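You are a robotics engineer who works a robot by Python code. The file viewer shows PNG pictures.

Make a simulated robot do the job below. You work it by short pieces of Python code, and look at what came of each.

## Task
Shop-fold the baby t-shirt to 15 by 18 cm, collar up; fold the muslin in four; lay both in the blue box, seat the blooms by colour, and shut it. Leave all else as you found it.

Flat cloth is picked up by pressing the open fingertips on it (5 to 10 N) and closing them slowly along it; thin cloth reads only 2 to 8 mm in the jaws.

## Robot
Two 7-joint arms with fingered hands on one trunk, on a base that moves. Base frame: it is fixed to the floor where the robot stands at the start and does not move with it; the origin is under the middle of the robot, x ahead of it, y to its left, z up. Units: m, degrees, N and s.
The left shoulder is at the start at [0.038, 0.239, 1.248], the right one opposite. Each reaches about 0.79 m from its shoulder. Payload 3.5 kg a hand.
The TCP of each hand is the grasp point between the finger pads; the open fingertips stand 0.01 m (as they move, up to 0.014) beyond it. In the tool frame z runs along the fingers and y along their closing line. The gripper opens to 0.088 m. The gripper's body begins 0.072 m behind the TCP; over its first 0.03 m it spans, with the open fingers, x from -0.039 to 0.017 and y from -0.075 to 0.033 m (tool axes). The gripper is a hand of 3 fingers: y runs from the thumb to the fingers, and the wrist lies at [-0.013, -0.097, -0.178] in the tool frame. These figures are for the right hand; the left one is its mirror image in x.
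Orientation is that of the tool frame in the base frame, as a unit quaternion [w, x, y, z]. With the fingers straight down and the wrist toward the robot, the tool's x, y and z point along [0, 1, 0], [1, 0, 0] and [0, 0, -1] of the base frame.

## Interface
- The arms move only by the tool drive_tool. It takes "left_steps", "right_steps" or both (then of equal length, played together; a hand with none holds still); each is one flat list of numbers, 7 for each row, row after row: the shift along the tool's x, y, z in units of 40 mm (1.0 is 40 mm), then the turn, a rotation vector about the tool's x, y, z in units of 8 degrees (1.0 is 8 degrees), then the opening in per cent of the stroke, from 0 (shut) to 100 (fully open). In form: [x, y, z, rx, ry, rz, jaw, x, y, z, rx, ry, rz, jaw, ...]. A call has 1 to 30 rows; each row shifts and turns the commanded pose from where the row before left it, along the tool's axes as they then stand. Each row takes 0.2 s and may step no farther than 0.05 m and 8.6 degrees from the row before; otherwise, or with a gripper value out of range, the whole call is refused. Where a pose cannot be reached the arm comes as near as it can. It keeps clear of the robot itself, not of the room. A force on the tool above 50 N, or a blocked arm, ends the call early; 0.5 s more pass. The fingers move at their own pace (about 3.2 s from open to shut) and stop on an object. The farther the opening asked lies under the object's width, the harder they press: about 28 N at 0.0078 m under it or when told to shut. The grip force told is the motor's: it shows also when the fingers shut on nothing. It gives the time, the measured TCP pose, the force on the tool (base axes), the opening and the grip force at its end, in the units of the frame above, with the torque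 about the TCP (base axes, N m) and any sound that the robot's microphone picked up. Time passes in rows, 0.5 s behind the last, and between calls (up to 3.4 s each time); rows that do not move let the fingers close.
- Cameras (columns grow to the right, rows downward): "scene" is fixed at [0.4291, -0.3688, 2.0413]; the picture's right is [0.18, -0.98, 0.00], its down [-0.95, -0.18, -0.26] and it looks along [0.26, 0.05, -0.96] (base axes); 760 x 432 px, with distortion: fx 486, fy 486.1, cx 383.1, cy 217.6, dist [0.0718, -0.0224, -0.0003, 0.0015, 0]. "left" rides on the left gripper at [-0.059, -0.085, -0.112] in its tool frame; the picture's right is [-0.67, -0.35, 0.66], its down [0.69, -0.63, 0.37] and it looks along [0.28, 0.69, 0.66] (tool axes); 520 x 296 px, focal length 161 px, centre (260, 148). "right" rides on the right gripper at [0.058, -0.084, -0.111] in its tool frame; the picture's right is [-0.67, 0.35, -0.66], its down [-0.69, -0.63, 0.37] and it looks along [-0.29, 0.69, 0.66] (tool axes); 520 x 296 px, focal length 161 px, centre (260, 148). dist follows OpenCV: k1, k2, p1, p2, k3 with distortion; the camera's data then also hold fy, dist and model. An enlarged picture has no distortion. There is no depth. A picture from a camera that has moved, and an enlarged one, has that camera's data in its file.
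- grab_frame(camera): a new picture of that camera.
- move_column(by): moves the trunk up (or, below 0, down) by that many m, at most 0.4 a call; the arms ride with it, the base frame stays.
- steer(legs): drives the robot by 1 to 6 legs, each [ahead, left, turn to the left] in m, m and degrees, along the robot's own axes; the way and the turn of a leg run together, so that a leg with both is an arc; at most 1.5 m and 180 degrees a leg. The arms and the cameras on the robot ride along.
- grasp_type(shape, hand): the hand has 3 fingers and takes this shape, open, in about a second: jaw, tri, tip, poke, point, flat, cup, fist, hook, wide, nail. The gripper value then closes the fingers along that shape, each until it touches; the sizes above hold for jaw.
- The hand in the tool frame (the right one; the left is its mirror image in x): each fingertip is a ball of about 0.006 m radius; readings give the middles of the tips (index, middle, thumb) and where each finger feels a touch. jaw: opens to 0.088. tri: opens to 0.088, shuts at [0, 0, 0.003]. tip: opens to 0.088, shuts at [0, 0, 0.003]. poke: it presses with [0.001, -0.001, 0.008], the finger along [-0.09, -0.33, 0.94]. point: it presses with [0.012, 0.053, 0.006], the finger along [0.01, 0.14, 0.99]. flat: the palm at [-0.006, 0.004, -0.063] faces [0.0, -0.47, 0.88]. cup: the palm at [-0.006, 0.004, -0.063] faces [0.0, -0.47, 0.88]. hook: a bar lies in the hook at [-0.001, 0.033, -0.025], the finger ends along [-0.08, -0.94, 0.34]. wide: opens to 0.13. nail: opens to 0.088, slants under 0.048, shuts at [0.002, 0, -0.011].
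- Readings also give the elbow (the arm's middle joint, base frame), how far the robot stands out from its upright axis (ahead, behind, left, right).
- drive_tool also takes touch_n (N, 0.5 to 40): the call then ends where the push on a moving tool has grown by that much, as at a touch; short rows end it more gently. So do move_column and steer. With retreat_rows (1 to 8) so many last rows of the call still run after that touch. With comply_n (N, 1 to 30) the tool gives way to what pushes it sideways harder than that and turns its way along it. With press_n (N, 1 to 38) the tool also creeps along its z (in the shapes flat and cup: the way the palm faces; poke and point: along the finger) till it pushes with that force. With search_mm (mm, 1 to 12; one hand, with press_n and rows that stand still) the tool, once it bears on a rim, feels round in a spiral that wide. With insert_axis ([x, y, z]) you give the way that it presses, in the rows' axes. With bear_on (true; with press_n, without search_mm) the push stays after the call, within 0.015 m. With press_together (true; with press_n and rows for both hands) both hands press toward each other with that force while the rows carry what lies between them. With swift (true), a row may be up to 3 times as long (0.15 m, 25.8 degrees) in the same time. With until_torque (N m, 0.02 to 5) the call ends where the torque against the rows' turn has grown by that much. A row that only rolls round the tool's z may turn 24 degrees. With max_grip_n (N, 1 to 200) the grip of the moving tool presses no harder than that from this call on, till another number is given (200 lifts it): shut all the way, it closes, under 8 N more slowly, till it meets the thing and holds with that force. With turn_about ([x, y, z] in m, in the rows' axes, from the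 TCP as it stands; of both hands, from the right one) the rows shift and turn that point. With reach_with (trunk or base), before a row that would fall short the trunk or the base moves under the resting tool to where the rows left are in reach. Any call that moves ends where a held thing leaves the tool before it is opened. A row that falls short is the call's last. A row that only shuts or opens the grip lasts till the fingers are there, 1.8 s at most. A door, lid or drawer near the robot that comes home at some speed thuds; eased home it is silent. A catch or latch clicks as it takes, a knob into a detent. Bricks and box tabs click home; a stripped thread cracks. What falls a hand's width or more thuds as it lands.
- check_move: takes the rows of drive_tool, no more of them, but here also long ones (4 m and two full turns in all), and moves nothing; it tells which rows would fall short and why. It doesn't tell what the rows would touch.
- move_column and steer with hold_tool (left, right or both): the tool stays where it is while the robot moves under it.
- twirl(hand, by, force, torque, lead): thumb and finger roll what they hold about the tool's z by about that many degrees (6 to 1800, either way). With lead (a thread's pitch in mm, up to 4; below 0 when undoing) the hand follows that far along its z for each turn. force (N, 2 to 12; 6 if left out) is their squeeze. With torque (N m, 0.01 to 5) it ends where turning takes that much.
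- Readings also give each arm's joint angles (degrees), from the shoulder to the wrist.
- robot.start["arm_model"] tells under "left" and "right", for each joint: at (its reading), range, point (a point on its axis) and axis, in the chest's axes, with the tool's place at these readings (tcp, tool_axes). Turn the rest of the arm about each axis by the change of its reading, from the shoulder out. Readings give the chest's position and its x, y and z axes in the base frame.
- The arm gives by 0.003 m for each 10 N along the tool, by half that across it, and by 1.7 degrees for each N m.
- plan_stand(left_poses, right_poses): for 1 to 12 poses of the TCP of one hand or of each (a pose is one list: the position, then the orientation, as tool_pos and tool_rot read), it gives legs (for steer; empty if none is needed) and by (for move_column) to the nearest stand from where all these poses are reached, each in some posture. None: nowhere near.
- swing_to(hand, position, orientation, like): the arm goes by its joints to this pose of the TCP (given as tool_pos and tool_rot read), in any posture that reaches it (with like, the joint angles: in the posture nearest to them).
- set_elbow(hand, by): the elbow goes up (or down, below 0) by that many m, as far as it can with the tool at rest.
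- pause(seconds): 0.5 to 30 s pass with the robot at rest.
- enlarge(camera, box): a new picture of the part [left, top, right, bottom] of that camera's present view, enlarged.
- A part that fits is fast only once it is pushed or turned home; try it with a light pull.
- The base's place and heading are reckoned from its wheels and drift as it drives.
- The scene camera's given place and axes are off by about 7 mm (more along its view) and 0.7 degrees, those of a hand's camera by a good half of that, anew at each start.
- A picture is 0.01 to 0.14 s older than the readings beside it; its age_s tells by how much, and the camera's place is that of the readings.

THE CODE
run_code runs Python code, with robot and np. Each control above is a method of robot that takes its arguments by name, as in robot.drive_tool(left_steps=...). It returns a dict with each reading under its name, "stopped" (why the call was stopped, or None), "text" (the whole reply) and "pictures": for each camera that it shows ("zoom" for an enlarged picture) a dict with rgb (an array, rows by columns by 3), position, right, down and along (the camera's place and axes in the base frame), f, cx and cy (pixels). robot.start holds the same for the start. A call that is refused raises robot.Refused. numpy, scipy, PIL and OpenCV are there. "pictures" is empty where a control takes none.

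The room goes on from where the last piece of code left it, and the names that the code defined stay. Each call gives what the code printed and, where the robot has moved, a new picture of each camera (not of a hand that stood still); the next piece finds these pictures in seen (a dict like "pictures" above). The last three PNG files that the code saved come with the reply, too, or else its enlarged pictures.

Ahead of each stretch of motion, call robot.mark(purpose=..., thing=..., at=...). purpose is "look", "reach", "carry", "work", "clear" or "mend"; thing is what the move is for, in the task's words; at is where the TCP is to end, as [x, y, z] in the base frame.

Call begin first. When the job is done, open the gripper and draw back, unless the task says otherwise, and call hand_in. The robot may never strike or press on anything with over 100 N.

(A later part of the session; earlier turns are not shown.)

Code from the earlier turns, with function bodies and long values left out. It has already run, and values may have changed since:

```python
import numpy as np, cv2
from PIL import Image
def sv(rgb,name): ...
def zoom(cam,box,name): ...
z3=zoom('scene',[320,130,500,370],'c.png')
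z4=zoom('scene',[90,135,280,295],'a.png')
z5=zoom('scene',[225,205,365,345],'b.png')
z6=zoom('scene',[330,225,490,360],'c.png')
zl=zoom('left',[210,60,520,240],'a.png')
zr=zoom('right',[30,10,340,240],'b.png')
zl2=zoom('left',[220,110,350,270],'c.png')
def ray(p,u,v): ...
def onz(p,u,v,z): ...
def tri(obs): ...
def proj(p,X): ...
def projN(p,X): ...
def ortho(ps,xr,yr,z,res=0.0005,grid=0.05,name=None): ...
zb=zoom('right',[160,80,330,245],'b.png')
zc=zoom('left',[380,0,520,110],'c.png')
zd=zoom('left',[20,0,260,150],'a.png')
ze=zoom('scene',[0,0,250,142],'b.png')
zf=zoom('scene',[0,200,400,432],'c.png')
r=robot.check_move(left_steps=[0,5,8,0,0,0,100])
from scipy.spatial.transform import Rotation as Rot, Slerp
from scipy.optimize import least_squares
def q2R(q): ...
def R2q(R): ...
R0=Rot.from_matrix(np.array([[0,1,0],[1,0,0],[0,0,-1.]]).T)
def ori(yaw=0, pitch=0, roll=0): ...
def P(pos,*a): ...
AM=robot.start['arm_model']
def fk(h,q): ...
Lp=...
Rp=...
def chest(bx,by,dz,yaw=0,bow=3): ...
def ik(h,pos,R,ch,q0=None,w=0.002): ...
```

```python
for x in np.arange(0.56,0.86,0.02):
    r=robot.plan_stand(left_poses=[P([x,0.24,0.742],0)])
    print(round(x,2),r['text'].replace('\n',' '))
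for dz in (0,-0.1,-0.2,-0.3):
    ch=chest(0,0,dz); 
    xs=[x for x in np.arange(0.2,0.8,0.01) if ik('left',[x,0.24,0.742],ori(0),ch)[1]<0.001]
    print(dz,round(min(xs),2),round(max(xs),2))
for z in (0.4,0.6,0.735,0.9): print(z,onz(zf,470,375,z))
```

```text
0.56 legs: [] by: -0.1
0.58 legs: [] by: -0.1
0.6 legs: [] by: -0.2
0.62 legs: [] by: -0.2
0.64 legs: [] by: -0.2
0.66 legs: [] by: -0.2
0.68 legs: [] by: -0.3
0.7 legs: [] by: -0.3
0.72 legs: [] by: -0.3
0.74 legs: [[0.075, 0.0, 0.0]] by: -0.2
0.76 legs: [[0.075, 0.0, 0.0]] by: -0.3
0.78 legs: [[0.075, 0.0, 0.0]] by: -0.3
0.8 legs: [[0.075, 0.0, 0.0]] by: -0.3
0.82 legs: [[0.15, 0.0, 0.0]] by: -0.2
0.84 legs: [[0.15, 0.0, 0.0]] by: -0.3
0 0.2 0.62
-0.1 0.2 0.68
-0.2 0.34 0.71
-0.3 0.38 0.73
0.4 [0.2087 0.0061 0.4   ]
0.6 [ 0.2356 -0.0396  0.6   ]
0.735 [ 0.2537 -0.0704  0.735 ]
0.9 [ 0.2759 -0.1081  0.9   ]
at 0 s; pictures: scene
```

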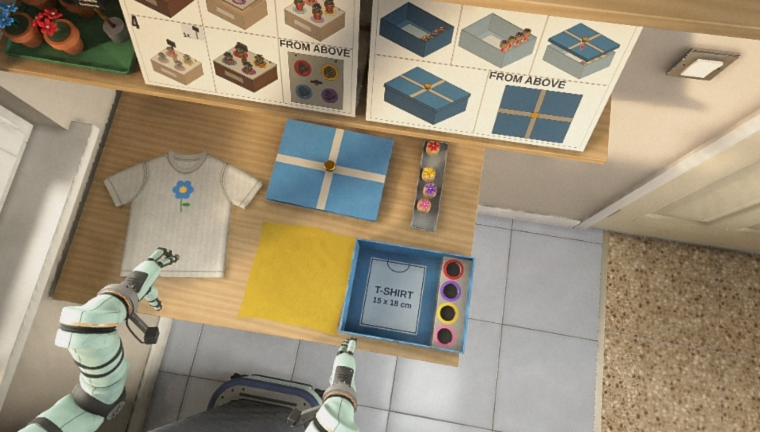

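```python
st=dict(robot.start); LOG=[]
def upd(r,show=True):
    global st
    for k,v in r.items():
        if k not in('text','pictures'): st[k]=v
    st['last']=r; LOG.append({k:v for k,v in r.items() if k!='pictures'})
    if show: brief(r)
    return r
def brief(r):
    print('t',r.get('time_s'),'stopped:',r.get('stopped'))
    for h in('left','right'):
        if h+'_tool_pos' in r:
            print(' ',h,r[h+'_tool_pos'],'F',r.get(h+'_contact_force'),'gap',r.get(h+'_finger_gap'),'grip',r.get(h+'_grasp_force'),'elb',r.get(h+'_elbow'),'q',r.get(h+'_joint angles'))
    known=('stopped','text','pictures','time_s','chest axes','stands out')
    for k,v in r.items():
        if k in known or any(k.endswith(s) for s in('_tool_pos','_tool_rot','_contact_force','_ft_torque','_finger_gap','_grasp_force','_shape','_joint angles','_elbow')): continue
        print('  ',k,':',v)
robot.mark(purpose='reach',thing='baby t-shirt',at=[0.82,0.37,0.745])
r=upd(robot.steer(legs=[[0.19,0.19,0]]))
r=upd(robot.move_column(by=-0.13)); print(r['text'])
```

```text
t 2.5 stopped: None
  left [0.66, 0.2723, 1.083] F [-0.5, -0.2, -0.5] gap 0.0877 grip 0.0 elb [0.42, 0.358, 1.023] q [41.5, -8.1, -8.9, 115.8, 58.6, -161.8, 86.5]
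  right [0.5599, -0.1006, 0.9747] F [1.0, 0.7, -0.8] gap 0.0877 grip 0.1 elb [0.247, -0.208, 0.988] q [2.7, 31.7, 2.5, 137.5, 66.0, -118.3, 62.1]
   left_fingertips : [[-0.0049, 0.0495, 0.0028], [0.0092, 0.0503, 0.0032], [0.0007, -0.0497, 0.0011]]
   right_fingertips : [[0.005, 0.049, 0.0024], [-0.0082, 0.0497, 0.0028], [-0.0003, -0.0501, 0.0004]]
   trunk travel left (down, up) : [-0.32, 0.135]
   robot x, y, heading : [0.1955, 0.1901, -0.1]
   chest position : [0.1794, 0.1908, 1.2443]
t 4.7 stopped: None
  left [0.6702, 0.272, 0.9059] F [2.1, -0.2, -1.5] gap 0.0877 grip 0.1 elb [0.425, 0.334, 0.864] q [42.3, -12.8, -6.5, 118.5, 54.7, -164.4, 83.0]
  right [0.5603, -0.1019, 0.8359] F [1.6, 0.7, 0.6] gap 0.0877 grip 0.1 elb [0.257, -0.279, 0.908] q [1.9, 49.8, 0.5, 144.5, 67.2, -107.0, 73.1]
   left_fingertips : [[-0.0049, 0.0495, 0.0028], [0.0092, 0.0503, 0.0032], [0.0007, -0.0497, 0.0011]]
   right_fingertips : [[0.005, 0.049, 0.0024], [-0.0082, 0.0497, 0.0028], [-0.0003, -0.0501, 0.0004]]
   trunk travel left (down, up) : [-0.19, 0.265]
   robot x, y, heading : [0.1955, 0.19, -0.1]
   chest position : [0.2195, 0.1896, 1.1105]
   the left hand was carried 0.01 m aside : 
time_s: 4.7
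left_tool_pos: [0.6702, 0.272, 0.9059]
left_tool_rot: [-0.037, 0.706, 0.706, -0.035]
left_contact_force: [2.1, -0.2, -1.5]
left_ft_torque: [0.11, 0.15, -0.08]
left_finger_gap: 0.0877
left_grasp_force: 0.1
left_shape: jaw
left_fingertips: [[-0.0049, 0.0495, 0.0028], [0.0092, 0.0503, 0.0032], [0.0007, -0.0497, 0.0011]]
left_joint angles: [42.3, -12.8, -6.5, 118.5, 54.7, -164.4, 83.0]
left_elbow: [0.425, 0.334, 0.864]
right_tool_pos: [0.5603, -0.1019, 0.8359]
right_tool_rot: [-0.01, 0.709, 0.705, -0.005]
right_contact_force: [1.6, 0.7, 0.6]
right_ft_torque: [0.01, 0.26, -0.1]
right_finger_gap: 0.0877
right_grasp_force: 0.1
right_shape: jaw
right_fingertips: [[0.005, 0.049, 0.0024], [-0.0082, 0.0497, 0.0028], [-0.0003, -0.0501, 0.0004]]
right_joint angles: [1.9, 49.8, 0.5, 144.5, 67.2, -107.0, 73.1]
right_elbow: [0.257, -0.279, 0.908]
trunk travel left (down, up): [-0.19, 0.265]
robot x, y, heading: [0.1955, 0.19, -0.1]
stands out: [0.55, 0.26, 0.31, 0.55]
chest position: [0.2195, 0.1896, 1.1105]
chest axes: [[0.9824, -0.0017, -0.1866], [0.002, 1.0, 0.0015], [0.1866, -0.0018, 0.9824]]
the left hand was carried 0.01 m aside
at 5 s; pictures: scene, right, left
```

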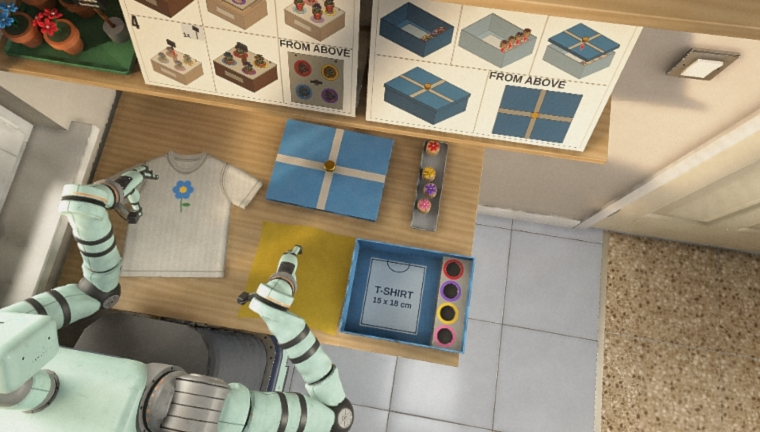

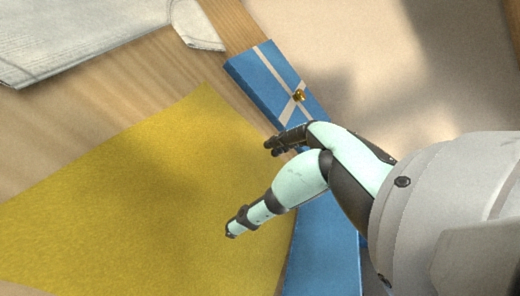

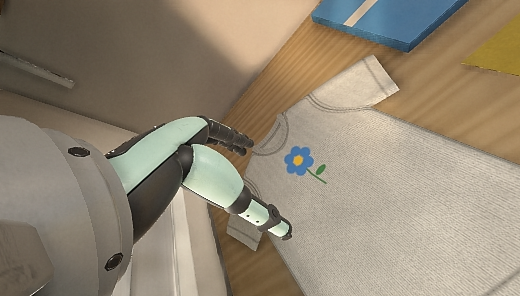

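```python
def zq(cam,box):
    return robot.enlarge(camera=cam,box=box)['pictures']['zoom']
def box_for(p,pts,pad=6):
    uv=np.array([proj(p,x) for x in pts]); H,W=p['rgb'].shape[:2]
    b=[max(0,uv[:,0].min()-pad),max(0,uv[:,1].min()-pad),min(W,uv[:,0].max()+pad),min(H,uv[:,1].max()+pad)]
    return [int(round(x)) for x in b]
def top(cam,xr,yr,z=0.735,name=None,res=0.0005,n=2,grid=0.05):
    p=robot.grab_frame(camera=cam)['pictures'][cam]; ps=[p]
    xs=np.linspace(xr[0],xr[1],n+1); ys=np.linspace(yr[0],yr[1],n+1)
    for i in range(n):
        for j in range(n):
            pts=[[x,y,z] for x in xs[i:i+2] for y in ys[j:j+2]]
            if min((np.array(q)-p['position'])@p['along'] for q in pts)<0.02: continue
            b=box_for(p,pts)
            if b[2]-b[0]>12 and b[3]-b[1]>12:
                try: ps.append(zq(cam,b))
                except Exception as e: print('zoom fail',b,e)
    ps=[ps[0]]+sorted(ps[1:],key=lambda q:q['f'])
    ortho(ps,xr,yr,z,res=res,grid=grid,name=name); return ps
A1=top('scene',(0.45,0.92),(-0.05,0.52),name='a.png',res=0.0006)
B1=top('left',(0.45,0.92),(-0.05,0.52),name='b.png',res=0.0006)
C1=top('right',(0.45,0.92),(-0.05,0.52),name='c.png',res=0.0006)
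```

```text
at 5 s; pictures: a.png, b.png, c.png
```

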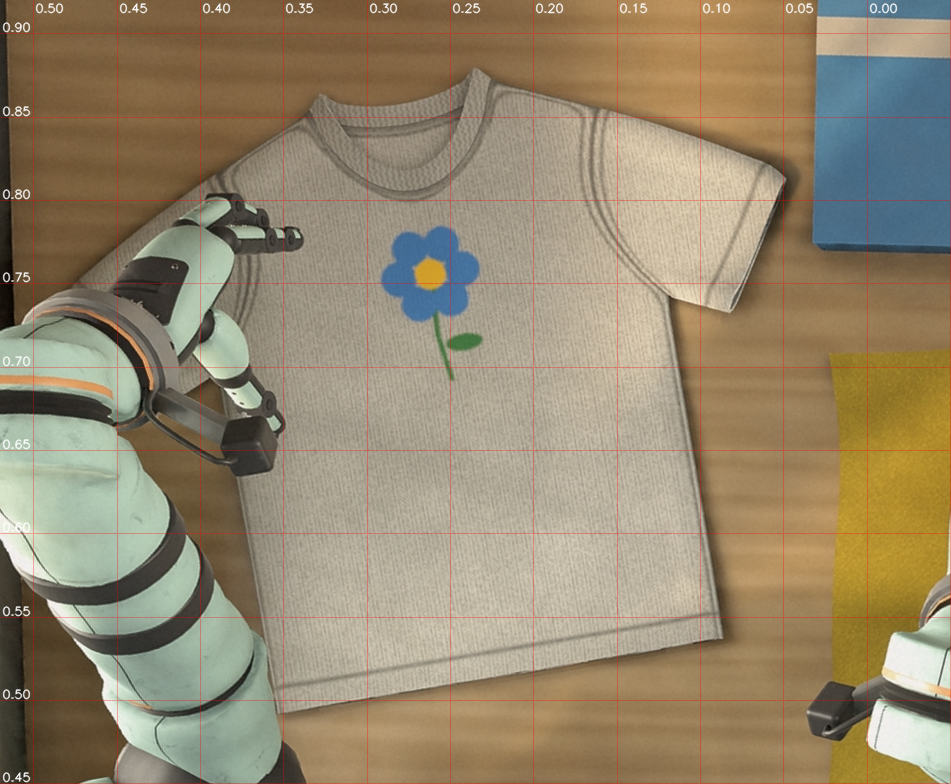

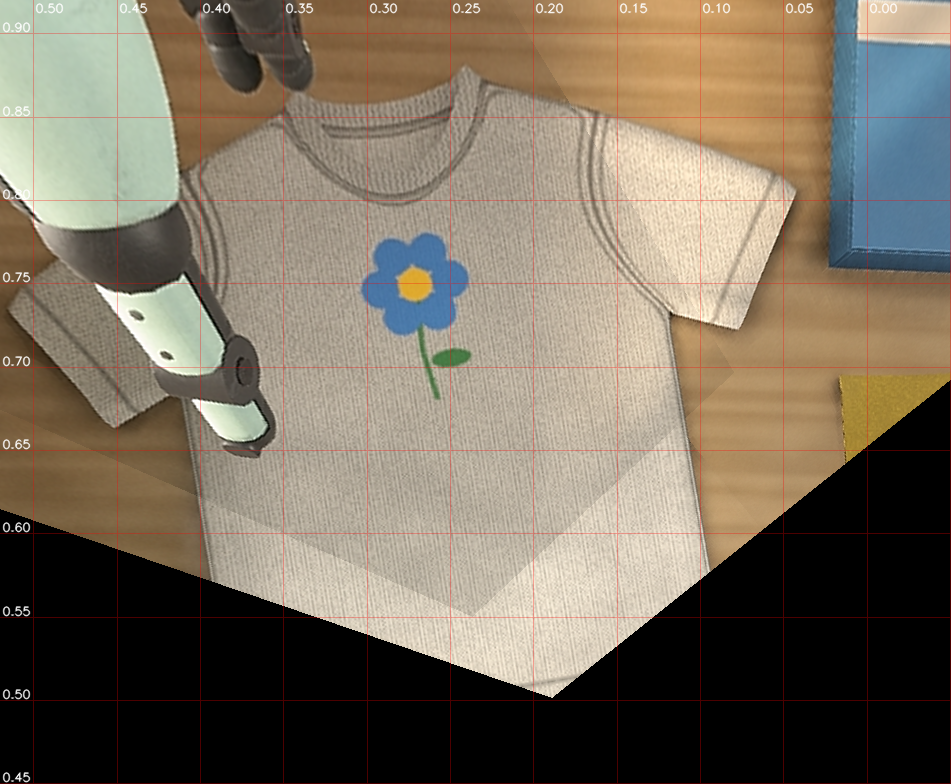

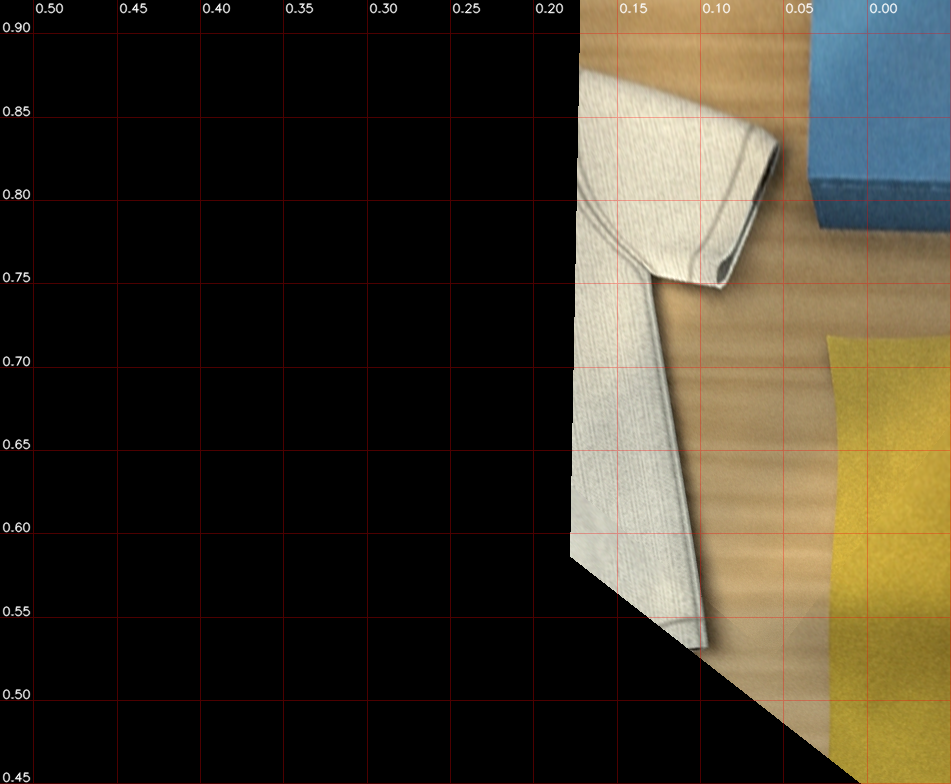

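```python
def opx(c,r,x1=0.92,y1=0.52,res=0.0006,z=0.735): return np.array([x1-r*res,y1-c*res,z])
OBS=[]  # (point name, cam name, picture meta, unit ray in cam axes, base id)
def meta(p): return {k:v for k,v in p.items() if k!='rgb'}
def addw(name,cam,p,X,bid):
    d=np.asarray(X)-p['position']; c=np.array([d@p['right'],d@p['down'],d@p['along']]); OBS.append((name,cam,meta(p),c/np.linalg.norm(c),bid))
def addp(name,cam,p,u,v,bid):
    o,d=ray(p,u,v); addw(name,cam,p,o+d,bid)
sc=dict(fl=(430,273),nR=(474,68),sRt=(786,179),sRb=(731,312),aR=(668,295),hR=(723,638),mFL=(829,354),stem=(452,380),lidb=(818,250))
lf=dict(fl=(414,284),nR=(466,66),sRt=(796,190),sRb=(740,329),aR=(671,313),mFL=(839,376),stem=(438,399),lidb=(829,267),sLt=(8,310),sLb=(115,428))
rt=dict(sRt=(778,143),sRb=(723,288),aR=(651,274),hR=(707,647),mFL=(827,336),lidb=(820,227))
for k,v in sc.items(): addw(k,'scene',A1[0],opx(*v),0)
for k,v in lf.items(): addw(k,'left',B1[0],opx(*v),1)
for k,v in rt.items(): addw(k,'right',C1[0],opx(*v),1)
addp('sLt','scene',z4,164,128,0); addp('sLb','scene',z4,196,195,0)
addp('mFL','left',zl,184,130,0); addp('mFL','right',zr,218,33,0)
addp('mNL','scene',z5,203,347,0); addp('mNL','left',zl,309,258,0); addp('mNL','right',zr,58,60,0)
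addp('mNR','scene',z5,503,405,0); addp('mNR','right',zr,232,198,0)
addp('hR','left',zl2,351,160,0); addp('fl','left',zl2,211,121,0)
addp('bFL','scene',z6,206,43,0); addp('bFL','right',zb,285,27,0); addp('bFL','left',zc,193,105,0)
addp('bNL','scene',z6,152,343,0); addp('bNL','right',zb,205,124,0)
def camfix(p,cam,C):
    M=np.array([p['right'],p['down'],p['along']]).T; c=C[cam]
    return p['position']+M@c[:3], M@Rot.from_rotvec(c[3:]).as_matrix()
def bundle(OBS,known={},nb=2):
    names=sorted({o[0] for o in OBS}); idx={n:i for i,n in enumerate(names)}
    X0=[]
    for n in names:
        o=[o for o in OBS if o[0]==n][0]; M=np.array([o[2]['right'],o[2]['down'],o[2]['along']]).T; d=M@o[3]
        X0.append(o[2]['position']+d*(0.76-o[2]['position'][2])/d[2])
    def un(v): return {'scene':v[:6],'left':v[6:12],'right':v[12:18]},np.r_[[0,0,0],v[18:18+3*(nb-1)]].reshape(-1,3),v[18+3*(nb-1):].reshape(-1,3)
    def f(v):
        C,B,X=un(v); res=[]
        for n,cam,p,c,b in OBS:
            o,M=camfix(p,cam,C); x=X[idx[n]].copy()
            if cam!='scene':
                bb=B[b]; x=x+np.array([bb[0]-bb[2]*(x[1]-0.19),bb[1]+bb[2]*(x[0]-0.2),0])
            d=M.T@(x-o); d/=np.linalg.norm(d)
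            res+=list((d-c)/(0.0012 if cam=='scene' else 0.004))
        res+=list(C['scene']/np.array([.005,.005,.009,.008,.008,.008]))
        for h in('left','right'): res+=list(C[h]/np.array([.003,.003,.004,.005,.005,.005]))
        for b in B[1:]: res+=list(b/np.array([.004,.004,.005]))
        for n,z in known.items(): res.append((X[idx[n]][2]-z)/0.001)
        res.append((X[idx['mFL']][2]-X[idx['mNL']][2])/0.001); res.append((X[idx['mNR']][2]-X[idx['mNL']][2])/0.001)
        res.append((X[idx['bFL']][2]-X[idx['bNL']][2])/0.001)
        return np.array(res)
    s=least_squares(f,np.r_[np.zeros(18+3*(nb-1)),np.array(X0).ravel()],loss='soft_l1')
    C,B,X=un(s.x); print('cost',s.cost); return C,B,dict(zip(names,X))
CAL,BB,PT=bundle(OBS)
print(CAL,BB)
for k,v in PT.items(): print(k,v)
```

```text
cost 10.868730310675927
{'scene': array([ 0.0007,  0.0008, -0.0031, -0.006 , -0.0074,  0.0015]), 'left': array([ 0.0013, -0.0059,  0.0003,  0.0025,  0.0025, -0.0061]), 'right': array([-0.0044, -0.0013, -0.0037,  0.0092, -0.0003,  0.0019])} [[ 0.      0.      0.    ]
 [-0.0003  0.0004 -0.0009]]
aR [0.7263 0.1189 0.759 ]
bFL [ 0.6709 -0.2471  0.8568]
bNL [ 0.4432 -0.2526  0.8571]
fl [0.7401 0.2601 0.761 ]
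hR [0.5249 0.0886 0.756 ]
lidb [0.7538 0.0294 0.7571]
mFL [0.6926 0.0238 0.7574]
mNL [0.4309 0.0238 0.7574]
mNR [ 0.4322 -0.2325  0.7575]
nR [0.8604 0.2323 0.7609]
sLb [0.6574 0.4118 0.7744]
sLt [0.7186 0.467  0.7743]
sRb [0.7173 0.0804 0.7595]
sRt [0.7948 0.0497 0.7598]
stem [0.6776 0.2471 0.7593]
at 5 s; pictures: none, as the robot has not moved
```

```python
def fix(p,cam):
    o,M=camfix(p,cam,CAL); q=dict(p); q['position']=o; q['right'],q['down'],q['along']=M.T; return q
ZT=0.756
def top(cam,xr,yr,z=None,name=None,res=0.0005,n=2,grid=0.05):
    z=ZT+0.003 if z is None else z
    p=robot.grab_frame(camera=cam)['pictures'][cam]; ps=[p]
    xs=np.linspace(xr[0],xr[1],n+1); ys=np.linspace(yr[0],yr[1],n+1)
    for i in range(n):
        for j in range(n):
            pts=[[x,y,z] for x in xs[i:i+2] for y in ys[j:j+2]]
            if min((np.array(q)-p['position'])@p['along'] for q in pts)<0.02: continue
            b=box_for(p,pts)
            if b[2]-b[0]>12 and b[3]-b[1]>12:
                try: ps.append(zq(cam,b))
                except Exception as e: print('zoom fail',b,e)
    ps=[ps[0]]+sorted(ps[1:],key=lambda q:q['f'])
    ortho([fix(q,cam) for q in ps],xr,yr,z,res=res,grid=grid,name=name); return ps
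from scipy.interpolate import PchipInterpolator
JAW={'left':100.,'right':100.}
def cur(h): return np.array(st[h+'_tool_pos'],float),q2R(st[h+'_tool_rot'])
def dense(h,wps,start=None,smooth=True,M=400):
    # wps: list of (pos,R or None,jaw or None[,u]); returns function of u in 0..1
    p0,Rr=cur(h) if start is None else start
    ps=[p0];Rs=[Rr];js=[JAW[h]];us=[0.]
    for w in wps:
        ps.append(np.array(w[0],float) if w[0] is not None else ps[-1]); Rs.append(w[1] if len(w)>1 and w[1] is not None else Rs[-1]); js.append(w[2] if len(w)>2 and w[2] is not None else js[-1])
        us.append(w[3] if len(w)>3 else us[-1]+max(np.linalg.norm(ps[-1]-ps[-2]),(Rs[-2].inv()*Rs[-1]).magnitude()*0.2,1e-4))
    us=np.array(us)/us[-1]; ps=np.array(ps)
    fp=PchipInterpolator(us,ps) if (smooth and len(us)>2) else (lambda u:np.stack([np.interp(u,us,ps[:,i]) for i in range(3)],-1))
    sl=Slerp(us,Rot.concatenate(Rs))
    return lambda u:(fp(u),sl(np.clip(u,0,1)),np.interp(u,us,js))
def rows_from(pos,Rs,js):
    out=[]
    for i in range(1,len(pos)):
        d=Rs[i-1].inv().apply(pos[i]-pos[i-1])/0.04; w=np.degrees((Rs[i-1].inv()*Rs[i]).as_rotvec())/8
        out+=[*map(float,d),*map(float,w),float(np.clip(js[i],0,100))]
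    return out
def plan(L=None,R=None,v=0.03,w=6.5,n=None,ease=True,smooth=True):
    fs={h:dense(h,x,smooth=smooth) for h,x in(('left',L),('right',R)) if x}
    def samp(n):
        t=np.linspace(0,1,n+1); u=(0.55*t+0.45*(3*t*t-2*t**3)) if ease else t
        return {h:f(u) for h,f in fs.items()}
    def ok(S,v,w): return all(np.linalg.norm(np.diff(p,axis=0),axis=1).max()<=v and np.degrees((Rs[:-1].inv()*Rs[1:]).magnitude()).max()<=w for p,Rs,j in S.values())
    if n is None:
        for n in range(1,121):
            if ok(samp(n),v,w): break
    S=samp(n); assert ok(S,0.0499,8.55),'too fast'
    return {h+'_steps':rows_from(*S[h]) for h in S},S,n
def chk(L=None,R=None,**k):
    a,S,n=plan(L,R,**k)
    if n>30: k['n']=None; a={h+'_steps':rows_from(*[x[np.unique(np.linspace(0,n,31).round().astype(int))] for x in S[h]]) for h in S}
    r=robot.check_move(**a); print(n,'rows;',r['text']); return r
def go(L=None,R=None,v=0.03,w=6.5,n=None,ease=True,smooth=True,show=True,hold=0,**kw):
    a,S,n=plan(L,R,v,w,n,ease,smooth)
    for k in a: a[k]+=[0,0,0,0,0,0,a[k][-1]]*hold
    n+=hold; parts=int(np.ceil(n/30)); cut=np.linspace(0,n,parts+1).round().astype(int)
    for i in range(parts):
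        b={k:x[7*cut[i]:7*cut[i+1]] for k,x in a.items()}
        r=upd(robot.drive_tool(**b,**kw),show=show and i==parts-1)
        for k,x in b.items(): JAW[k.split('_')[0]]=x[-1]
        if r['stopped']: 
            if not(show and i==parts-1): brief(r)
            break
    return r
def curchest(): return np.array(st['chest position']),np.array(st['chest axes']).T
_=top('scene',(0.45,0.92),(-0.05,0.52),name='a.png',res=0.0006)
_=top('left',(0.45,0.92),(-0.05,0.52),name='b.png',res=0.0006)
PL=np.array([0.787,0.368]); PR=np.array([0.823,0.170])
chk(L=[([*PL,0.80],ori(10),45),([*PL,0.762],)],R=[([0.68,0.03,0.87],ori(10),70),([*PR,0.80],ori(10),45),([*PR,0.762],)])
```

```text
23 rows; every row is in reach
left fingertips at the last pose, as now bent (base frame): [[0.836, 0.372, 0.76], [0.834, 0.386, 0.759], [0.737, 0.36, 0.761]]
right fingertips at the last pose, as now bent (base frame): [[0.87, 0.185, 0.758], [0.873, 0.172, 0.757], [0.773, 0.163, 0.759]]
at 5 s; pictures: scene, a.png, b.png
```

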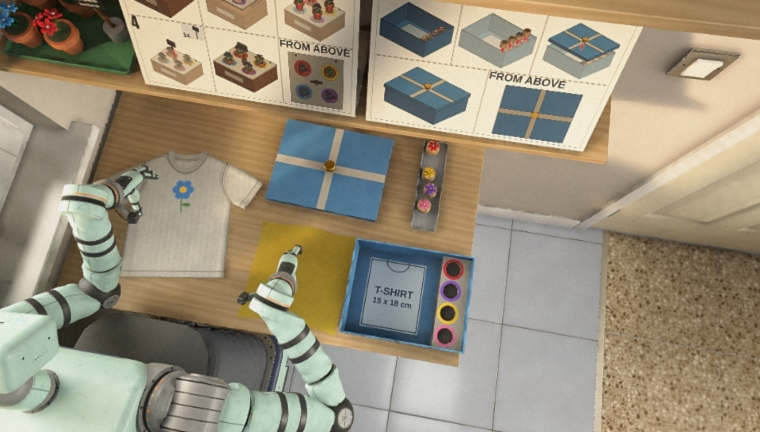

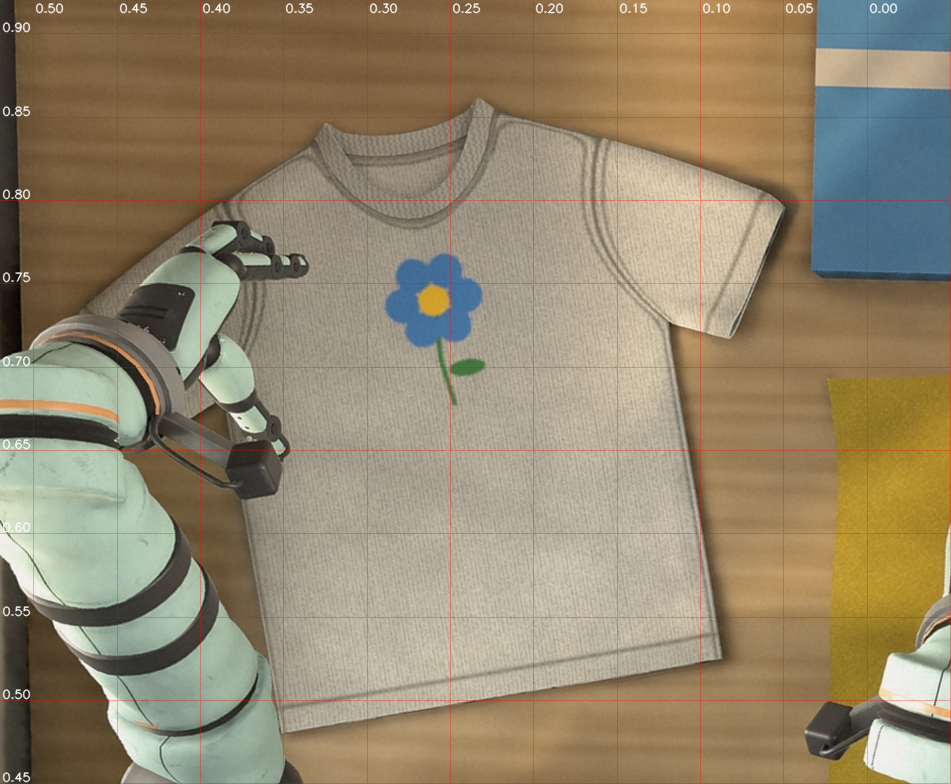

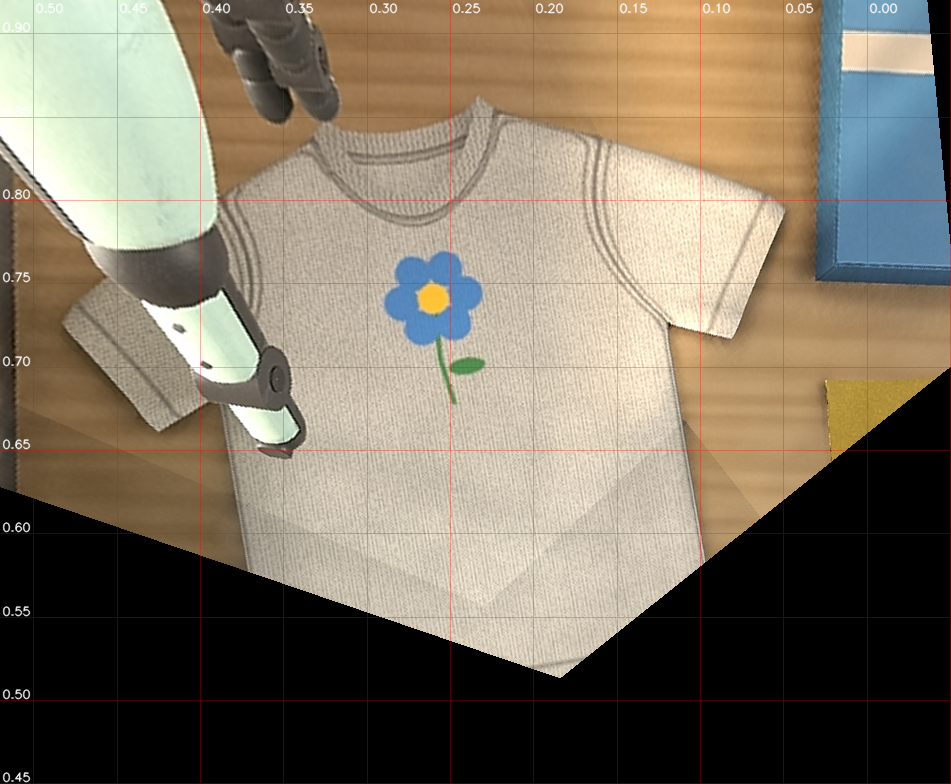

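```python
PL=np.array([0.783,0.374]); PR=np.array([0.818,0.167])
robot.mark(purpose='reach',thing='baby t-shirt',at=[*PL,0.768])
r=go(L=[([*PL,0.785],ori(10),45)],R=[([0.70,0.045,0.845],ori(7),65),([*PR,0.785],ori(10),45)],v=0.035)
_=top('left',(0.70,0.90),(0.25,0.50),name='a.png',res=0.0003,n=1)
_=top('right',(0.72,0.92),(0.03,0.28),name='b.png',res=0.0003,n=1)
```

```text
t 6.0 stopped: stopped in row 5 (left hand): the arm was blocked (forearm on something outside); the commanded pose is now the measured one
  left [0.692, 0.2892, 0.8812] F [0.5, -0.9, -0.5] gap 0.0745 grip 17.6 elb [0.442, 0.407, 0.858] q [41.9, 2.0, -12.4, 115.7, 58.9, -151.8, 86.9]
  right [0.6139, -0.0454, 0.8413] F [2.9, 1.5, 1.4] gap 0.0627 grip 22.0 elb [0.346, -0.25, 0.894] q [20.5, 45.2, -13.7, 137.4, 67.9, -116.7, 81.4]
   left_fingertips : [[-0.0043, 0.0295, 0.0071], [0.0093, 0.0404, 0.0043], [0.0003, -0.0275, 0.0051]]
   right_fingertips : [[0.0045, 0.0347, 0.0044], [-0.009, 0.0391, 0.0034], [0.0, -0.0318, 0.003]]
   left joints allow a turn about the tool's z of : [150.0, -30.0]
   right joints allow a turn about the tool's z of : [30.0, -310.0]
   the left forearm leant on something, up to 43 N : 
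   trunk travel left (down, up) : [-0.189, 0.265]
   robot x, y, heading : [0.1955, 0.19, -0.1]
   chest position : [0.2205, 0.1891, 1.1102]
   stops so far : 1
   stopped in row 5 (left hand) : the arm was blocked (forearm on something outside); the commanded pose is now the measured one
at 6 s; pictures: scene, right, left, a.png, b.png
```

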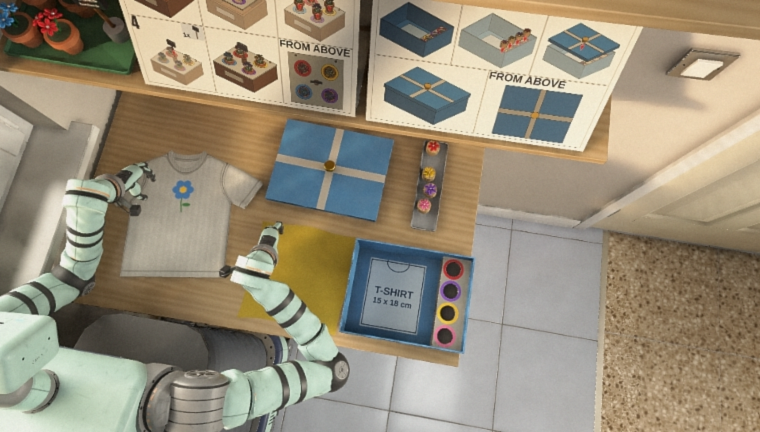

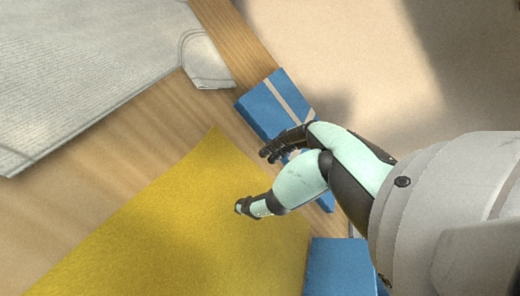

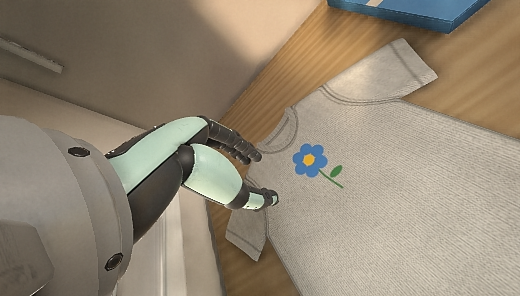

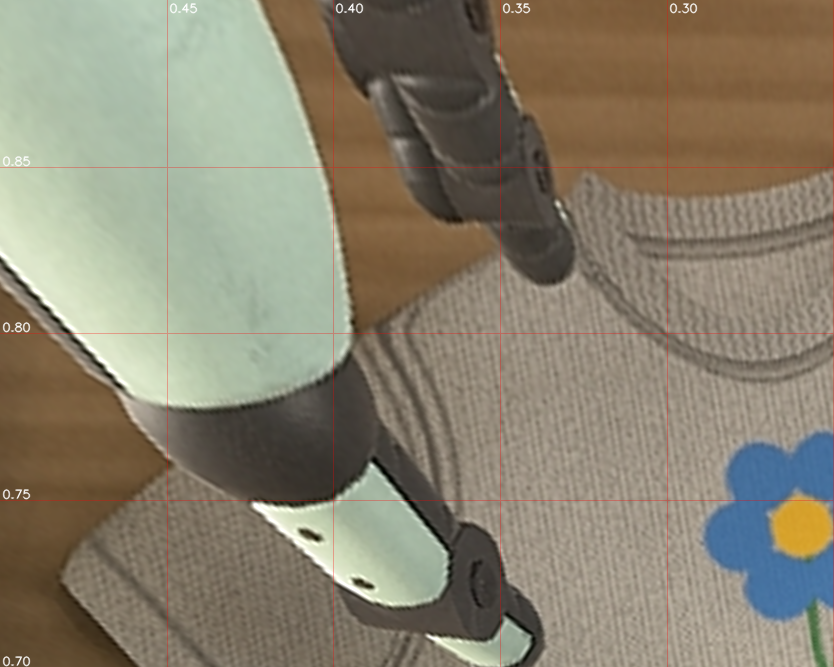

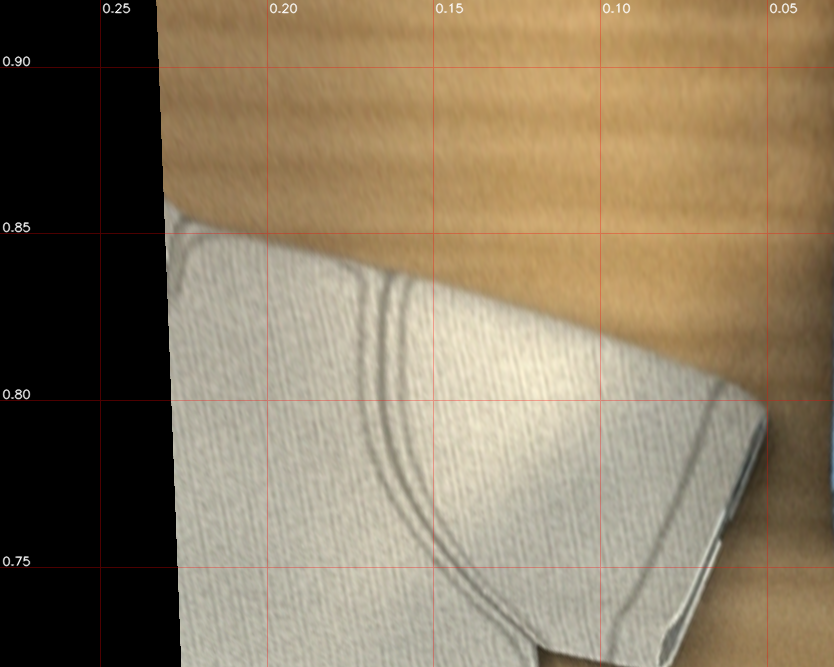

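```python
print(st['last']['text'])
zg=zoom('scene',[0,180,200,340],'a.png')
zh=zoom('left',[0,0,300,296],'b.png'); Image.open('b.png').resize((1040,592),Image.BICUBIC).save('b.png')
zi=zoom('scene',[0,90,170,220],'c.png')
cp,cR=curchest()
pts=[cp+cR@p for p in fk('left',st['left_joint angles'])[2]]
for p in pts: print(p,proj(fix(zg,'scene'),p))
```

```text
time_s: 6.0
left_tool_pos: [0.692, 0.2892, 0.8812]
left_tool_rot: [-0.029, 0.695, 0.718, -0.029]
left_contact_force: [0.5, -0.9, -0.5]
left_ft_torque: [0.05, -0.08, 0.0]
left_finger_gap: 0.0745
left_grasp_force: 17.6
left_shape: jaw
left_fingertips: [[-0.0043, 0.0295, 0.0071], [0.0093, 0.0404, 0.0043], [0.0003, -0.0275, 0.0051]]
left_joint angles: [41.9, 2.0, -12.4, 115.7, 58.9, -151.8, 86.9]
left_elbow: [0.442, 0.407, 0.858]
right_tool_pos: [0.6139, -0.0454, 0.8413]
right_tool_rot: [-0.008, 0.693, 0.721, -0.007]
right_contact_force: [2.9, 1.5, 1.4]
right_ft_torque: [0.0, 0.5, -0.04]
right_finger_gap: 0.0627
right_grasp_force: 22.0
right_shape: jaw
right_fingertips: [[0.0045, 0.0347, 0.0044], [-0.009, 0.0391, 0.0034], [0.0, -0.0318, 0.003]]
right_joint angles: [20.5, 45.2, -13.7, 137.4, 67.9, -116.7, 81.4]
right_elbow: [0.346, -0.25, 0.894]
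left joints allow a turn about the tool's z of: [150.0, -30.0]
right joints allow a turn about the tool's z of: [30.0, -310.0]
the left forearm leant on something, up to 43 N
trunk travel left (down, up): [-0.189, 0.265]
robot x, y, heading: [0.1955, 0.19, -0.1]
stands out: [0.56, 0.26, 0.3, 0.52]
chest position: [0.2205, 0.1891, 1.1102]
chest axes: [[0.9822, -0.0014, -0.1879], [0.0018, 1.0, 0.002], [0.1878, -0.0023, 0.9822]]
stops so far: 1
stopped in row 5 (left hand): the arm was blocked (forearm on something outside); the commanded pose is now the measured one
(434, 760, 3)
(296, 520, 3)
(434, 760, 3)
[0.2582 0.3633 1.1043] [-62.9071 505.7759]
[0.2723 0.4292 1.1067] [-148.3342  466.1615]
[0.3166 0.4258 1.0281] [-29.06   405.8953]
[0.4429 0.406  0.8579] [194.2548 274.611 ]
[0.5111 0.3681 0.9138] [222.9724 196.4086]
[0.6078 0.3004 1.0682] [229.3808  52.3957]
[0.6372 0.3013 1.0217] [274.5106  34.7238]
at 7 s; pictures: a.png, b.png, c.png
```

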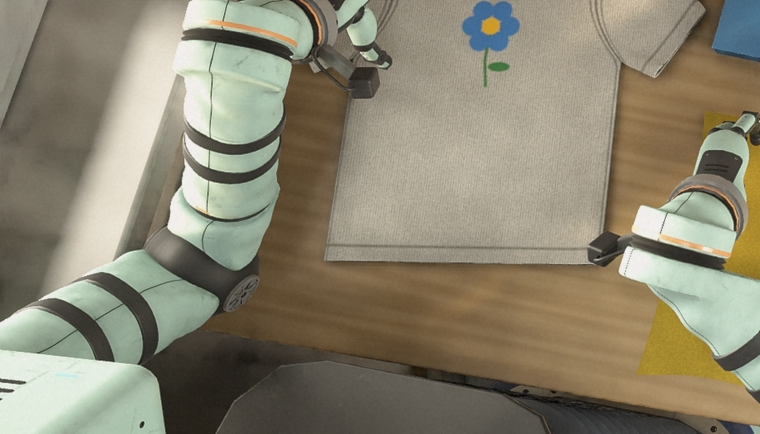

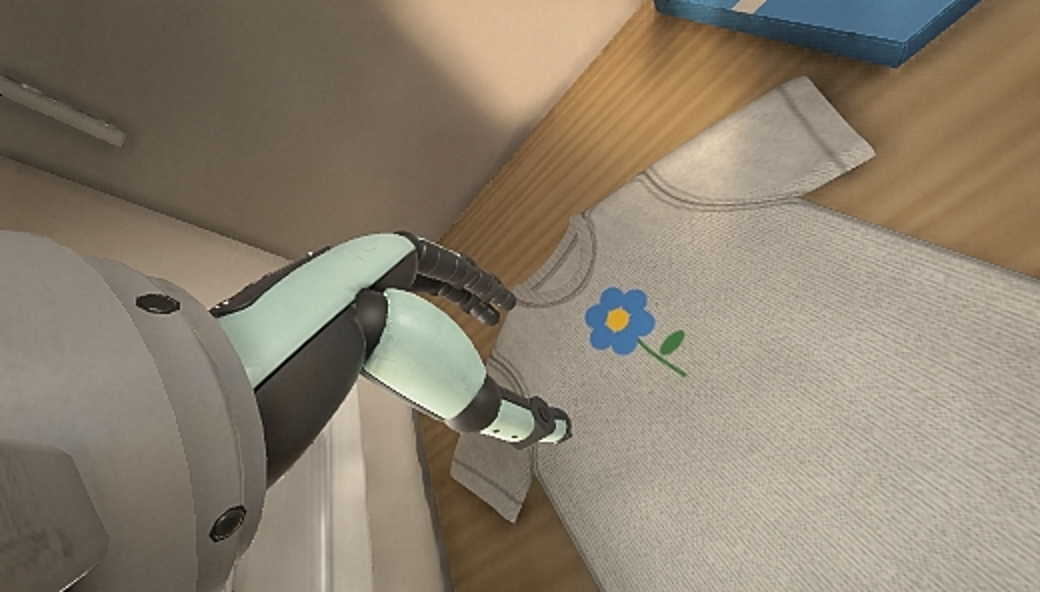

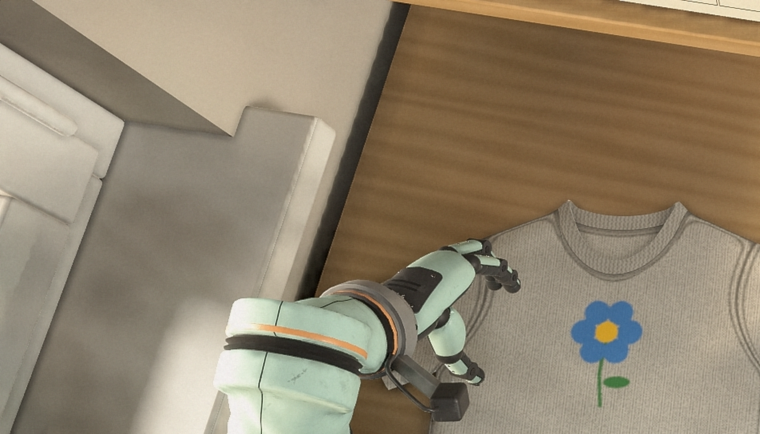

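```python
def ony(p,u,v,y):
    o,d=ray(p,u,v); return o+d*(y-o[1])/d[1]
f=fix(zi,'scene')
print('table edge',onz(f,408,5,ZT),onz(f,320,285,ZT),'dark gap',onz(f,393,3,ZT),onz(f,300,285,ZT))
for yw in (0.515,0.525,0.535):
    a=ony(f,248,107,yw); b=ony(f,233,136,yw); print(yw,a,b,'front top',onz(f,318,120,a[2]),'front bottom',ony(f,335,132,onz(f,318,120,a[2])[1]),'window',onz(f,124,122,a[2]))
fl=fix(zh,'left')
for (u,v) in [(360,420),(367,560),(330,560),(413,420),(440,560),(452,560)]:
    print((u,v),[ony(fl,u/2,v/2,y) for y in (0.475,0.52)])
```

```text
table edge [0.9974 0.5178 0.756 ] [0.7369 0.5081 0.756 ] dark gap [0.9969 0.5313 0.756 ] [0.7338 0.5245 0.756 ]
0.515 [0.8309 0.515  0.8954] [0.8046 0.515  0.8994] front top [0.8303 0.4586 0.8954] front bottom [0.8309 0.4586 0.8727] window [0.802  0.6042 0.8954]
0.525 [0.8355 0.525  0.8824] [0.8089 0.525  0.8864] front top [0.8348 0.468  0.8824] front bottom [0.8355 0.468  0.8595] window [0.8062 0.6152 0.8824]
0.535 [0.84   0.535  0.8695] [0.8132 0.535  0.8735] front top [0.8394 0.4773 0.8695] front bottom [0.84   0.4773 0.8462] window [0.8104 0.6262 0.8695]
(360, 420) [array([0.7777, 0.475 , 0.8506]), array([0.8055, 0.52  , 0.824 ])]
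(367, 560) [array([0.6758, 0.475 , 0.8528]), array([0.6854, 0.52  , 0.8266])]
(330, 560) [array([0.6811, 0.475 , 0.8765]), array([0.6917, 0.52  , 0.8545])]
(413, 420) [array([0.7801, 0.475 , 0.7962]), array([0.8083, 0.52  , 0.76  ])]
(440, 560) [array([0.6627, 0.475 , 0.7952]), array([0.67  , 0.52  , 0.7587])]
(452, 560) [array([0.6601, 0.475 , 0.784 ]), array([0.667 , 0.52  , 0.7455])]
at 7 s; pictures: none, as the robot has not moved
```

```python
def chest2(bx,by,dz,yaw=0):
    k=-dz/0.134; bow=3+7.8*k; fx=-0.011+0.035*k
    Rz=Rot.from_euler('z',yaw,degrees=True)
    return np.array([bx,by,1.2443+dz])+Rz.apply([fx,0,0]),(Rz*Rot.from_euler('y',bow,degrees=True)).as_matrix()
def sill_d(p):
    lo=np.array([-0.3,0.468,0.85]);hi=np.array([0.84,0.62,0.885])
    return np.linalg.norm(np.maximum(0,np.maximum(lo-p,p-hi)))
def arm_clear(pts):
    seg=[pts[2]+(pts[3]-pts[2])*t for t in np.linspace(0,1,5)]+[pts[3]+(pts[5]-pts[3])*t for t in np.linspace(0,1,7)]
    return min(sill_d(p) for p in seg),0.61-max(p[1] for p in seg)
def swivels(h,pos,R,ch,q2s=(-10,5,20,35,50)):
    cp,cR=ch; pt=cR.T@(np.asarray(pos)-cp); Rt=cR.T@R.as_matrix(); rg=np.array(AM[h]['range']); out=[]
    q=ik(h,pos,R,ch)[0]
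    for q2 in q2s:
        def f(x):
            p,Rm,_=fk(h,x); return np.r_[(p-pt),0.2*Rot.from_matrix(Rm@Rt.T).as_rotvec(),0.1*np.radians(x[1]-q2)]
        s=least_squares(f,q,bounds=(rg[:,0]+1,rg[:,1]-1),max_nfev=40); e=f(s.x)
        if np.linalg.norm(e[:6])<0.003:
            pts=[cp+cR@p for p in fk(h,s.x)[2]]; out.append((s.x,pts))
    return out
for stand in [(0.195,0.19,-0.04,0),(0.195,0.13,-0.06,0),(0.195,0.10,-0.08,8),(0.195,0.06,-0.10,12),(0.185,0.03,-0.134,15)]:
    ch=chest2(*stand); print(stand)
    for yw in (10,30):
        q,e,er,pts=ik('right',[*PR,0.765],ori(yw),ch); print('  R yaw',yw,'err %.3f'%e,'q4 %.0f'%q[3],np.round(pts[3],2))
    for pos,Rr in (([*PL,0.765],ori(15)),([0.76,0.35,1.07],ori(0,35)),([0.49,0.35,0.78],ori(0,15))):
        print('  L',pos,[(int(q[1]),int(q[3]),np.round(pts[3][1:],2).tolist(),np.round(arm_clear(pts),2).tolist()) for q,pts in swivels('left',pos,Rr,ch,(0,20,40))])
```

```text
(0.195, 0.19, -0.04, 0)
  R yaw 10 err 0.000 q4 37 [0.48 0.01 1.02]
  R yaw 30 err 0.000 q4 33 [0.49 0.   1.03]
  L [np.float64(0.783), np.float64(0.374), 0.765] [(0, 68, [0.41, 0.95], [0.08, 0.18]), (19, 68, [0.49, 0.98], [0.08, 0.12]), (36, 70, [0.53, 1.1], [0.11, 0.08])]
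  L [0.76, 0.35, 1.07] [(0, 119, [0.41, 0.94], [0.08, 0.18]), (20, 119, [0.51, 0.97], [0.08, 0.1]), (39, 120, [0.58, 1.04], [0.15, 0.03])]
  L [0.49, 0.35, 0.78] [(0, 126, [0.41, 0.95], [0.08, 0.18]), (20, 127, [0.51, 0.94], [0.05, 0.1]), (40, 128, [0.61, 0.96], [0.06, 0.0])]
(0.195, 0.13, -0.06, 0)
  R yaw 10 err 0.000 q4 29 [ 0.49 -0.01  1.03]
  R yaw 30 err 0.000 q4 28 [ 0.5  -0.02  1.03]
  L [np.float64(0.783), np.float64(0.374), 0.765] [(0, 75, [0.36, 0.92], [0.12, 0.24]), (20, 75, [0.45, 0.94], [0.06, 0.16]), (39, 76, [0.52, 1.01], [0.1, 0.09])]
  L [0.76, 0.35, 1.07] [(0, 123, [0.36, 0.93], [0.12, 0.24]), (20, 123, [0.45, 0.94], [0.06, 0.16]), (39, 123, [0.54, 1.0], [0.11, 0.07])]
  L [0.49, 0.35, 0.78] [(0, 133, [0.36, 0.93], [0.11, 0.24]), (20, 133, [0.46, 0.94], [0.05, 0.15]), (40, 134, [0.55, 0.96], [0.06, 0.06])]
(0.195, 0.1, -0.08, 8)
  R yaw 10 err 0.000 q4 52 [ 0.51 -0.05  0.97]
  R yaw 30 err 0.000 q4 52 [ 0.51 -0.07  0.97]
  L [np.float64(0.783), np.float64(0.374), 0.765] [(0, 70, [0.35, 0.92], [0.12, 0.25]), (19, 70, [0.44, 0.94], [0.07, 0.17]), (39, 71, [0.5, 1.05], [0.11, 0.11])]
  L [0.76, 0.35, 1.07] [(0, 116, [0.35, 0.93], [0.13, 0.25]), (20, 116, [0.44, 0.94], [0.06, 0.17]), (39, 117, [0.53, 1.0], [0.12, 0.08])]
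  L [0.49, 0.35, 0.78] [(0, 134, [0.32, 0.89], [0.11, 0.25]), (20, 134, [0.42, 0.9], [0.05, 0.19]), (40, 135, [0.52, 0.93], [0.04, 0.09])]
(0.195, 0.06, -0.1, 12)
  R yaw 10 err 0.000 q4 56 [ 0.53 -0.07  0.95]
  R yaw 30 err 0.000 q4 58 [ 0.53 -0.09  0.95]
  L [np.float64(0.783), np.float64(0.374), 0.765] [(0, 68, [0.32, 0.91], [0.12, 0.25]), (19, 68, [0.41, 0.93], [0.07, 0.2]), (39, 69, [0.48, 1.03], [0.11, 0.13])]
  L [0.76, 0.35, 1.07] [(0, 113, [0.32, 0.92], [0.15, 0.25]), (19, 113, [0.42, 0.94], [0.07, 0.19]), (39, 113, [0.5, 0.99], [0.11, 0.11])]
  L [0.49, 0.35, 0.78] [(0, 136, [0.28, 0.86], [0.11, 0.25]), (20, 136, [0.38, 0.87], [0.09, 0.23]), (39, 136, [0.47, 0.91], [0.03, 0.14])]
(0.185, 0.03, -0.134, 15)
  R yaw 10 err 0.000 q4 60 [ 0.54 -0.08  0.92]
  R yaw 30 err 0.000 q4 62 [ 0.54 -0.1   0.92]
  L [np.float64(0.783), np.float64(0.374), 0.765] [(0, 67, [0.3, 0.89], [0.12, 0.25]), (19, 67, [0.39, 0.91], [0.08, 0.22]), (39, 68, [0.46, 1.01], [0.11, 0.15])]
  L [0.76, 0.35, 1.07] [(0, 108, [0.3, 0.92], [0.17, 0.25]), (19, 108, [0.4, 0.93], [0.08, 0.21]), (39, 108, [0.48, 0.98], [0.09, 0.13])]
  L [0.49, 0.35, 0.78] [(0, 138, [0.26, 0.81], [0.11, 0.25]), (19, 138, [0.36, 0.83], [0.11, 0.25]), (39, 138, [0.45, 0.87], [0.02, 0.16])]
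at 7 s; pictures: none, as the robot has not moved
```

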